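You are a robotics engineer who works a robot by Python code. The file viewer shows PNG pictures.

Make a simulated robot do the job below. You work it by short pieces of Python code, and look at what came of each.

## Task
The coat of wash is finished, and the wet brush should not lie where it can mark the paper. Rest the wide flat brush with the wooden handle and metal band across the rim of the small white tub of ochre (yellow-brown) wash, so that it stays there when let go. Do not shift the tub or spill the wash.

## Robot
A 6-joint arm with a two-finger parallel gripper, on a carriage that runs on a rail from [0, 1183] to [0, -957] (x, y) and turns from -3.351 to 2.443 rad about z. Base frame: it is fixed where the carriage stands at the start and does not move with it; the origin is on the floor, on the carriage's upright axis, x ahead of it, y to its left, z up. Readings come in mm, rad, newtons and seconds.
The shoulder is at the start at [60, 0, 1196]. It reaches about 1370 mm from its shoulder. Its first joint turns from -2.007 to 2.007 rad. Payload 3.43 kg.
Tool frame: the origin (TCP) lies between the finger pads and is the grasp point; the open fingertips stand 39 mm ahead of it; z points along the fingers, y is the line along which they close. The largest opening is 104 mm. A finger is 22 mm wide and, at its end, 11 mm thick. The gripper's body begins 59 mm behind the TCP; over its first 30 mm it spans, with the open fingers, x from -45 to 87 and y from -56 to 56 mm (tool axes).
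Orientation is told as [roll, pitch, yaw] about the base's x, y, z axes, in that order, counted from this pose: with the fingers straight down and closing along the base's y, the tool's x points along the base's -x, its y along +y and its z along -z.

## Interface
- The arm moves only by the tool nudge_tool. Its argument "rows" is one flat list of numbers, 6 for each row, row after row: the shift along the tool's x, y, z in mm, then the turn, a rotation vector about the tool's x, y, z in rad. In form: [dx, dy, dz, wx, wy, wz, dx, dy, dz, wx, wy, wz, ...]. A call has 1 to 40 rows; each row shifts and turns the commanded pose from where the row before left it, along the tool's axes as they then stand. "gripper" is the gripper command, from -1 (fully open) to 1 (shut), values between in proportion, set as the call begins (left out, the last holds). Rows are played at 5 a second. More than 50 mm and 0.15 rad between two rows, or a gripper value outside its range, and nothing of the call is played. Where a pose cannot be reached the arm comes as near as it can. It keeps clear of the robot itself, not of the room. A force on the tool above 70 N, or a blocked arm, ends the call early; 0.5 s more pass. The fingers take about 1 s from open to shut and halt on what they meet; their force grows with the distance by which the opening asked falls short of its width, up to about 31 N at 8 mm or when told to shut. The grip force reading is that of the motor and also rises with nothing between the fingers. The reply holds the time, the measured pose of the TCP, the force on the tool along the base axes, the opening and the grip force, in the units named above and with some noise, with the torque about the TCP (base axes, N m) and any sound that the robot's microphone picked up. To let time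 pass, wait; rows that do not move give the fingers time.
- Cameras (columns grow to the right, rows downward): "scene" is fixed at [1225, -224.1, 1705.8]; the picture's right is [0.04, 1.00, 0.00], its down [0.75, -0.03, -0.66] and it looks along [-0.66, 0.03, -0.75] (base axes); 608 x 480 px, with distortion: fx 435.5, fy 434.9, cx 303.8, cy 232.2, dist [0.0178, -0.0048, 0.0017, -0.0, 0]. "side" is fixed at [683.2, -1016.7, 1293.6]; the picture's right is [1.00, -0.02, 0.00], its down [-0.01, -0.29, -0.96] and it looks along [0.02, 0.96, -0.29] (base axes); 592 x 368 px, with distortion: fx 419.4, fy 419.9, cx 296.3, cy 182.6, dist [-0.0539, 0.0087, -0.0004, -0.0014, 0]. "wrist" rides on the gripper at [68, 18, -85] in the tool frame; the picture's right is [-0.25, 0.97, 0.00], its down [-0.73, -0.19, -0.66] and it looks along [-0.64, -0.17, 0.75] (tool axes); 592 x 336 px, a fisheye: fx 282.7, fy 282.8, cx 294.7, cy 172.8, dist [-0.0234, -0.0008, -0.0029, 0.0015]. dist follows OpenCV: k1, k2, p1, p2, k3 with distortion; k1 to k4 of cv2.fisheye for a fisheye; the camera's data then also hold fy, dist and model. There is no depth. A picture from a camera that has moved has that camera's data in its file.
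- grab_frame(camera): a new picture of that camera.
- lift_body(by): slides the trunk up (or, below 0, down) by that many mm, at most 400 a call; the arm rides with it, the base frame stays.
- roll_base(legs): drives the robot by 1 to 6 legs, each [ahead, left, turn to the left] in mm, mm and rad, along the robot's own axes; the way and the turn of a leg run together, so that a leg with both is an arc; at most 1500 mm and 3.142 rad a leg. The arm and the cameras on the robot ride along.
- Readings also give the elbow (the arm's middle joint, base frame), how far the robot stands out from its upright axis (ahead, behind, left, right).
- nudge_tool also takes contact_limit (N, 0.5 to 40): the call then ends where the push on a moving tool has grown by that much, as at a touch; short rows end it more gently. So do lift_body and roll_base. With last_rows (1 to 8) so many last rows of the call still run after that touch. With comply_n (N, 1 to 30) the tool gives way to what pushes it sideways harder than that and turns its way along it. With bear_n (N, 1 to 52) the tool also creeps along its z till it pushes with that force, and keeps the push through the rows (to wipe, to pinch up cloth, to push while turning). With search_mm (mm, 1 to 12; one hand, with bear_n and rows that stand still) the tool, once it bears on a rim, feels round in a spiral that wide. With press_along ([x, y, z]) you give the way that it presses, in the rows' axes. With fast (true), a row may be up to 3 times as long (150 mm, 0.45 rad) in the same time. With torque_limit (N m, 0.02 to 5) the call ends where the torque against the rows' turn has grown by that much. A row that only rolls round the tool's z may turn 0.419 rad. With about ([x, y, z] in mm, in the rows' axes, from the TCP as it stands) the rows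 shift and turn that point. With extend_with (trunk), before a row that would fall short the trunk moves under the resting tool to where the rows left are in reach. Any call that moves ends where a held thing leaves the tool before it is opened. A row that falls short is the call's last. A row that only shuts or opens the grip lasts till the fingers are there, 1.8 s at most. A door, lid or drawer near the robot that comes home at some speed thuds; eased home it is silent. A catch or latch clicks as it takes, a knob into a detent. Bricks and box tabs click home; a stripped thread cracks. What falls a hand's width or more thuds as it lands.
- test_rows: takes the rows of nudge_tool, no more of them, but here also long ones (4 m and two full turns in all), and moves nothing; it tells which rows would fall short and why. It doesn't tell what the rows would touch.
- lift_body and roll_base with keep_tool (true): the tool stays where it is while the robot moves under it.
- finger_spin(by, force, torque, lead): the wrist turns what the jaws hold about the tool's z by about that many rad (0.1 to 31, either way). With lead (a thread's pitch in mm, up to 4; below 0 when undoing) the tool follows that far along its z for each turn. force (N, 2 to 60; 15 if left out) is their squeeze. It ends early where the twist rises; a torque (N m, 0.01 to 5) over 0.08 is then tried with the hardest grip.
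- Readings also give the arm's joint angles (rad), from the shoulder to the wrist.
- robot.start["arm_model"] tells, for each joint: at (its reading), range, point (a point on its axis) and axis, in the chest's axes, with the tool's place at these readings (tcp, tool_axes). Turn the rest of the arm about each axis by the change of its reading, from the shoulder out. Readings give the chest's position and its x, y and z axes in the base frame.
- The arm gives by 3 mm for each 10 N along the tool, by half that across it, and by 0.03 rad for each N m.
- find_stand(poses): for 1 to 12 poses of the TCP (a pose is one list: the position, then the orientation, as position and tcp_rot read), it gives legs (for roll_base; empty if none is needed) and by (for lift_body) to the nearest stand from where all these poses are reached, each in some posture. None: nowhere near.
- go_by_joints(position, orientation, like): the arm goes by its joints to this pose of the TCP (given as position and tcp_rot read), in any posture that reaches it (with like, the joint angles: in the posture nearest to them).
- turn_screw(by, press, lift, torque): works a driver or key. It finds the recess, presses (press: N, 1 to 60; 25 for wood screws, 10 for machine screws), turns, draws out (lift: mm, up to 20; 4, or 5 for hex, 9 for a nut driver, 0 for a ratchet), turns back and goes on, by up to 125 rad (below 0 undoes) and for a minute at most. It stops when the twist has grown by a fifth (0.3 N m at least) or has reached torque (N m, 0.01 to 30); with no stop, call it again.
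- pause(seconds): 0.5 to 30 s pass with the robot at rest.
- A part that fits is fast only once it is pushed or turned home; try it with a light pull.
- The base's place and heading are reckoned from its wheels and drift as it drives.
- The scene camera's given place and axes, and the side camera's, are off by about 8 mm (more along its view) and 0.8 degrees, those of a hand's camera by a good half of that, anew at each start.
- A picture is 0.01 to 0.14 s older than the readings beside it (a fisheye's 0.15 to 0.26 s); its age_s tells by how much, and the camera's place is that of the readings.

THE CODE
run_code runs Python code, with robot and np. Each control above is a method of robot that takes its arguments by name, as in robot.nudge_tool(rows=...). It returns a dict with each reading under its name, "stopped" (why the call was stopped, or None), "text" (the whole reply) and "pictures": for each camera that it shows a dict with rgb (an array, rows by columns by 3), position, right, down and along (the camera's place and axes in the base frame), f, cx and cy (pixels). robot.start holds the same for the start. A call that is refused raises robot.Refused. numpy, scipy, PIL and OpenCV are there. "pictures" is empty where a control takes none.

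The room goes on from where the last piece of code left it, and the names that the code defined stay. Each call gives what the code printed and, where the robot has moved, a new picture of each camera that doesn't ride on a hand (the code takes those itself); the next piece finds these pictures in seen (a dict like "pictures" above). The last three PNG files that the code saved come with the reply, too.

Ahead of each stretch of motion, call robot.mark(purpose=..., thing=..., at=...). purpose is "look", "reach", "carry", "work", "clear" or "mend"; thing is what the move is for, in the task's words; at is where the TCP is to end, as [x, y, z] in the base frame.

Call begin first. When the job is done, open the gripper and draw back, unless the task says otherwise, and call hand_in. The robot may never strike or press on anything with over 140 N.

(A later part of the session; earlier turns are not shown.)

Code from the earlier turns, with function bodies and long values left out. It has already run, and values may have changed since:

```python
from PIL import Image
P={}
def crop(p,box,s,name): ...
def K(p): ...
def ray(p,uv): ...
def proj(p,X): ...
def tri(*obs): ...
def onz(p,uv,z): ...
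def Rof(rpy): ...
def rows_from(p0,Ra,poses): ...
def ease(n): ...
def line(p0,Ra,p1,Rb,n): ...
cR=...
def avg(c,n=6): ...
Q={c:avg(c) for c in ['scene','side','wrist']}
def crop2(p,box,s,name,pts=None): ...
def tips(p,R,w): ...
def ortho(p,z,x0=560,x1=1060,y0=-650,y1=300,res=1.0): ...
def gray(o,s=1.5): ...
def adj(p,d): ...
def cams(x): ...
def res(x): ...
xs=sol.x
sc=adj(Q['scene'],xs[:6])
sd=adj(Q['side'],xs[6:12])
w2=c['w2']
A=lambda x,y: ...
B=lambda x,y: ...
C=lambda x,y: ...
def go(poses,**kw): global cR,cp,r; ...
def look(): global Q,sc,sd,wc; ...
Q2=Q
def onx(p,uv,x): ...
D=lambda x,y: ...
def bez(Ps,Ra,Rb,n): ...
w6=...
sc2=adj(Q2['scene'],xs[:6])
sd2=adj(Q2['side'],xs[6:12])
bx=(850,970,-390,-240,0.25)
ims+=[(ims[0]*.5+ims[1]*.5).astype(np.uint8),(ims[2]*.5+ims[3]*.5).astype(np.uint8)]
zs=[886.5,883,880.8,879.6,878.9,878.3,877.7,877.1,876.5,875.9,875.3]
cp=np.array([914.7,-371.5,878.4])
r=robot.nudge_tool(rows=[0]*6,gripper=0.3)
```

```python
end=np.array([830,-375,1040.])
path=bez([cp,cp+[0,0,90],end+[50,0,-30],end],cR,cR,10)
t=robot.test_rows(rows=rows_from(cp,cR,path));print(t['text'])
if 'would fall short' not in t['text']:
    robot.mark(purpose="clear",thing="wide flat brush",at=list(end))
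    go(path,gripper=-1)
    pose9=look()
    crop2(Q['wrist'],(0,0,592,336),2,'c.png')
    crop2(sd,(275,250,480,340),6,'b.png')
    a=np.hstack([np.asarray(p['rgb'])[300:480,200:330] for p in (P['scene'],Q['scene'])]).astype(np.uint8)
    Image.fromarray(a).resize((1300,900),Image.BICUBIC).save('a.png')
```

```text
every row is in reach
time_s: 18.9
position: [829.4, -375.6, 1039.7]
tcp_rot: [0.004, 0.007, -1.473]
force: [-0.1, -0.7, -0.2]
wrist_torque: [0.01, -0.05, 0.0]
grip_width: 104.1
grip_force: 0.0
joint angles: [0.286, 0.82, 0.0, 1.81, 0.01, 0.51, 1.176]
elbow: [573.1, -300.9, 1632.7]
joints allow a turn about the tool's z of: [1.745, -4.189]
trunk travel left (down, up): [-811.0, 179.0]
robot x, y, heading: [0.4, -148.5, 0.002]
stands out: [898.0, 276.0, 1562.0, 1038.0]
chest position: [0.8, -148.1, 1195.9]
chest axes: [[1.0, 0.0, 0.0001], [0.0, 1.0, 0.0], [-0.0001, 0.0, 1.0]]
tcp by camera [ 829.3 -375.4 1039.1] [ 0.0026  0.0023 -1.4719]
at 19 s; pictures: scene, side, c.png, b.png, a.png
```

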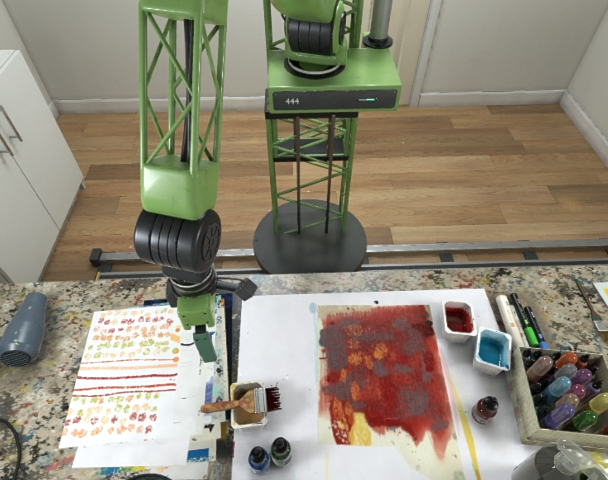

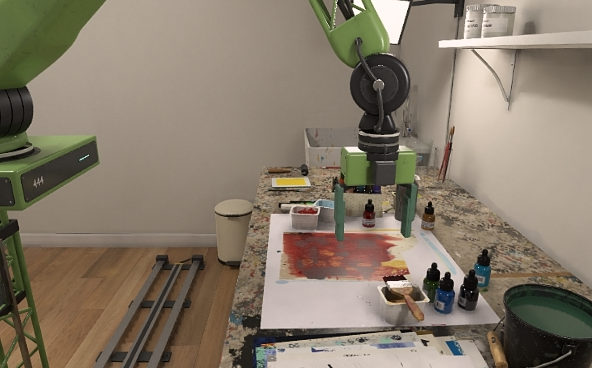

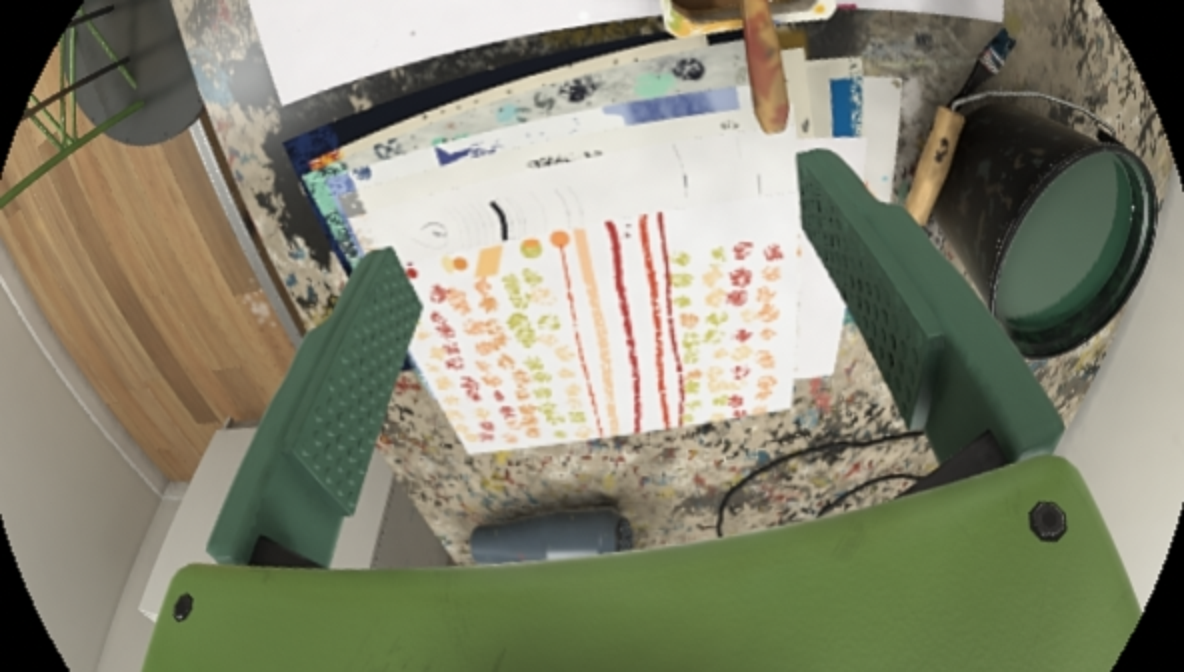

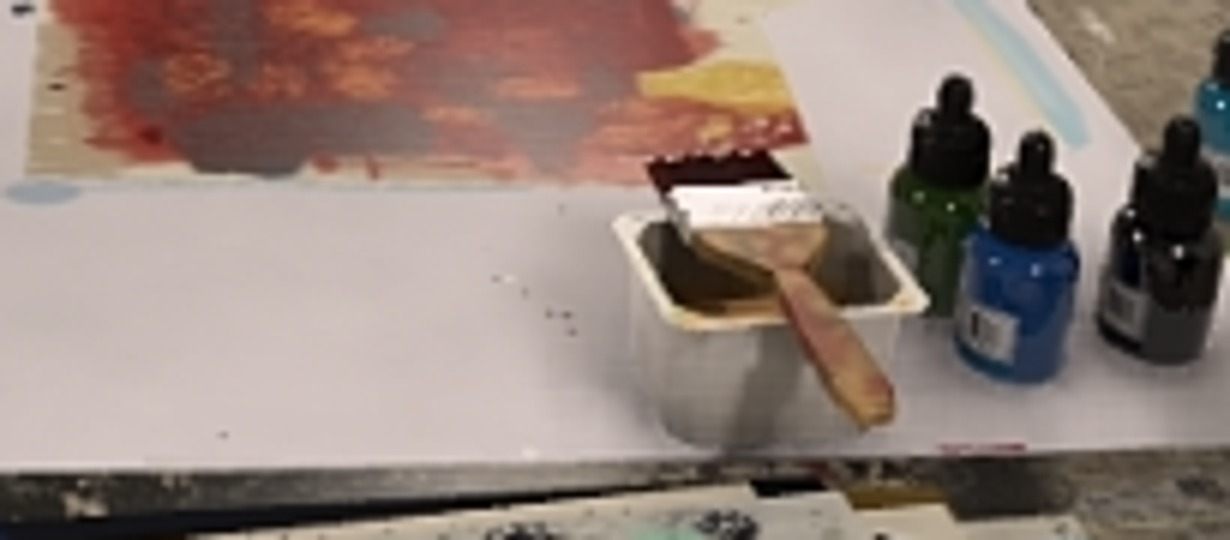

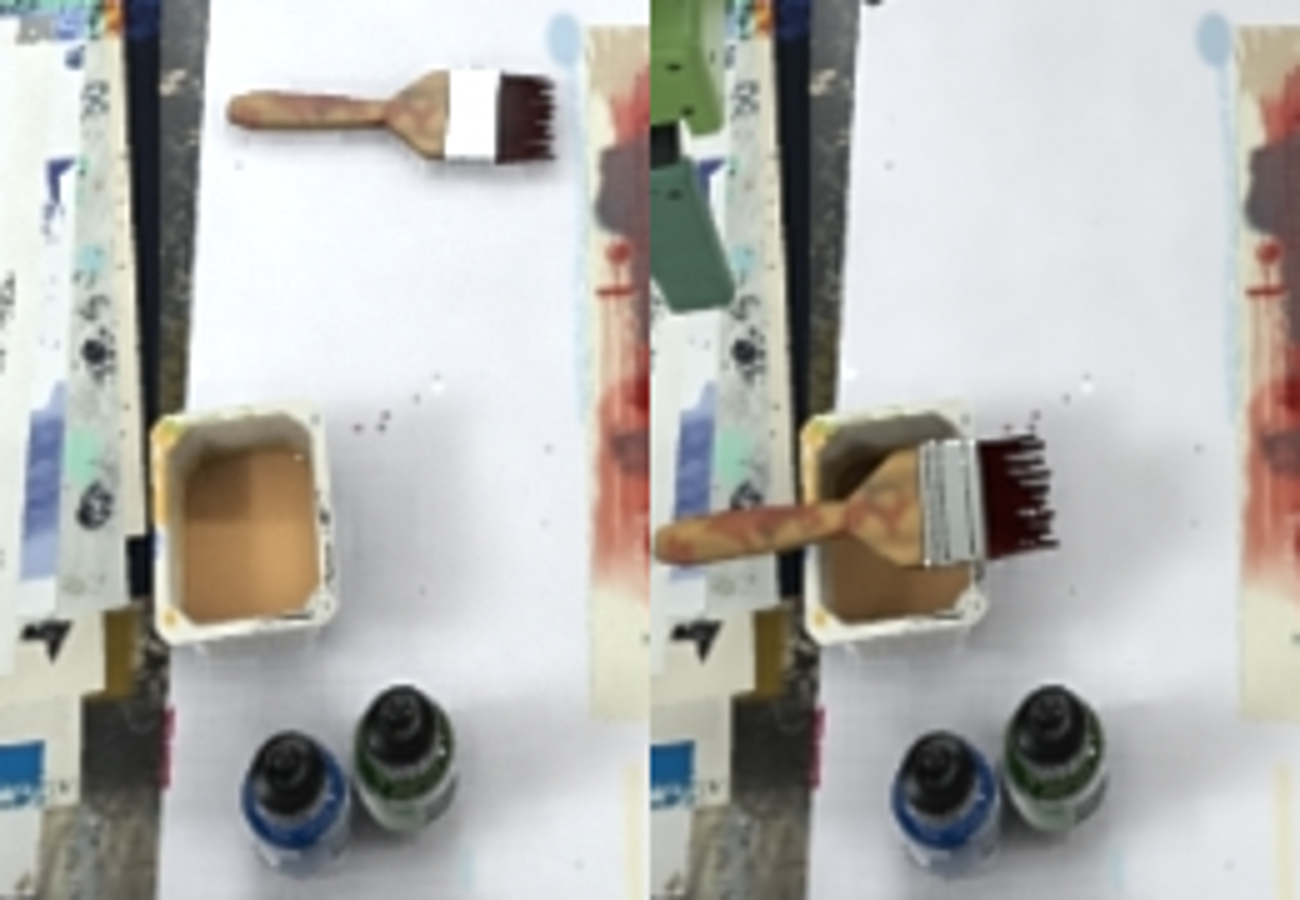

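Request:
hand_in()

```text
Handed in.
```

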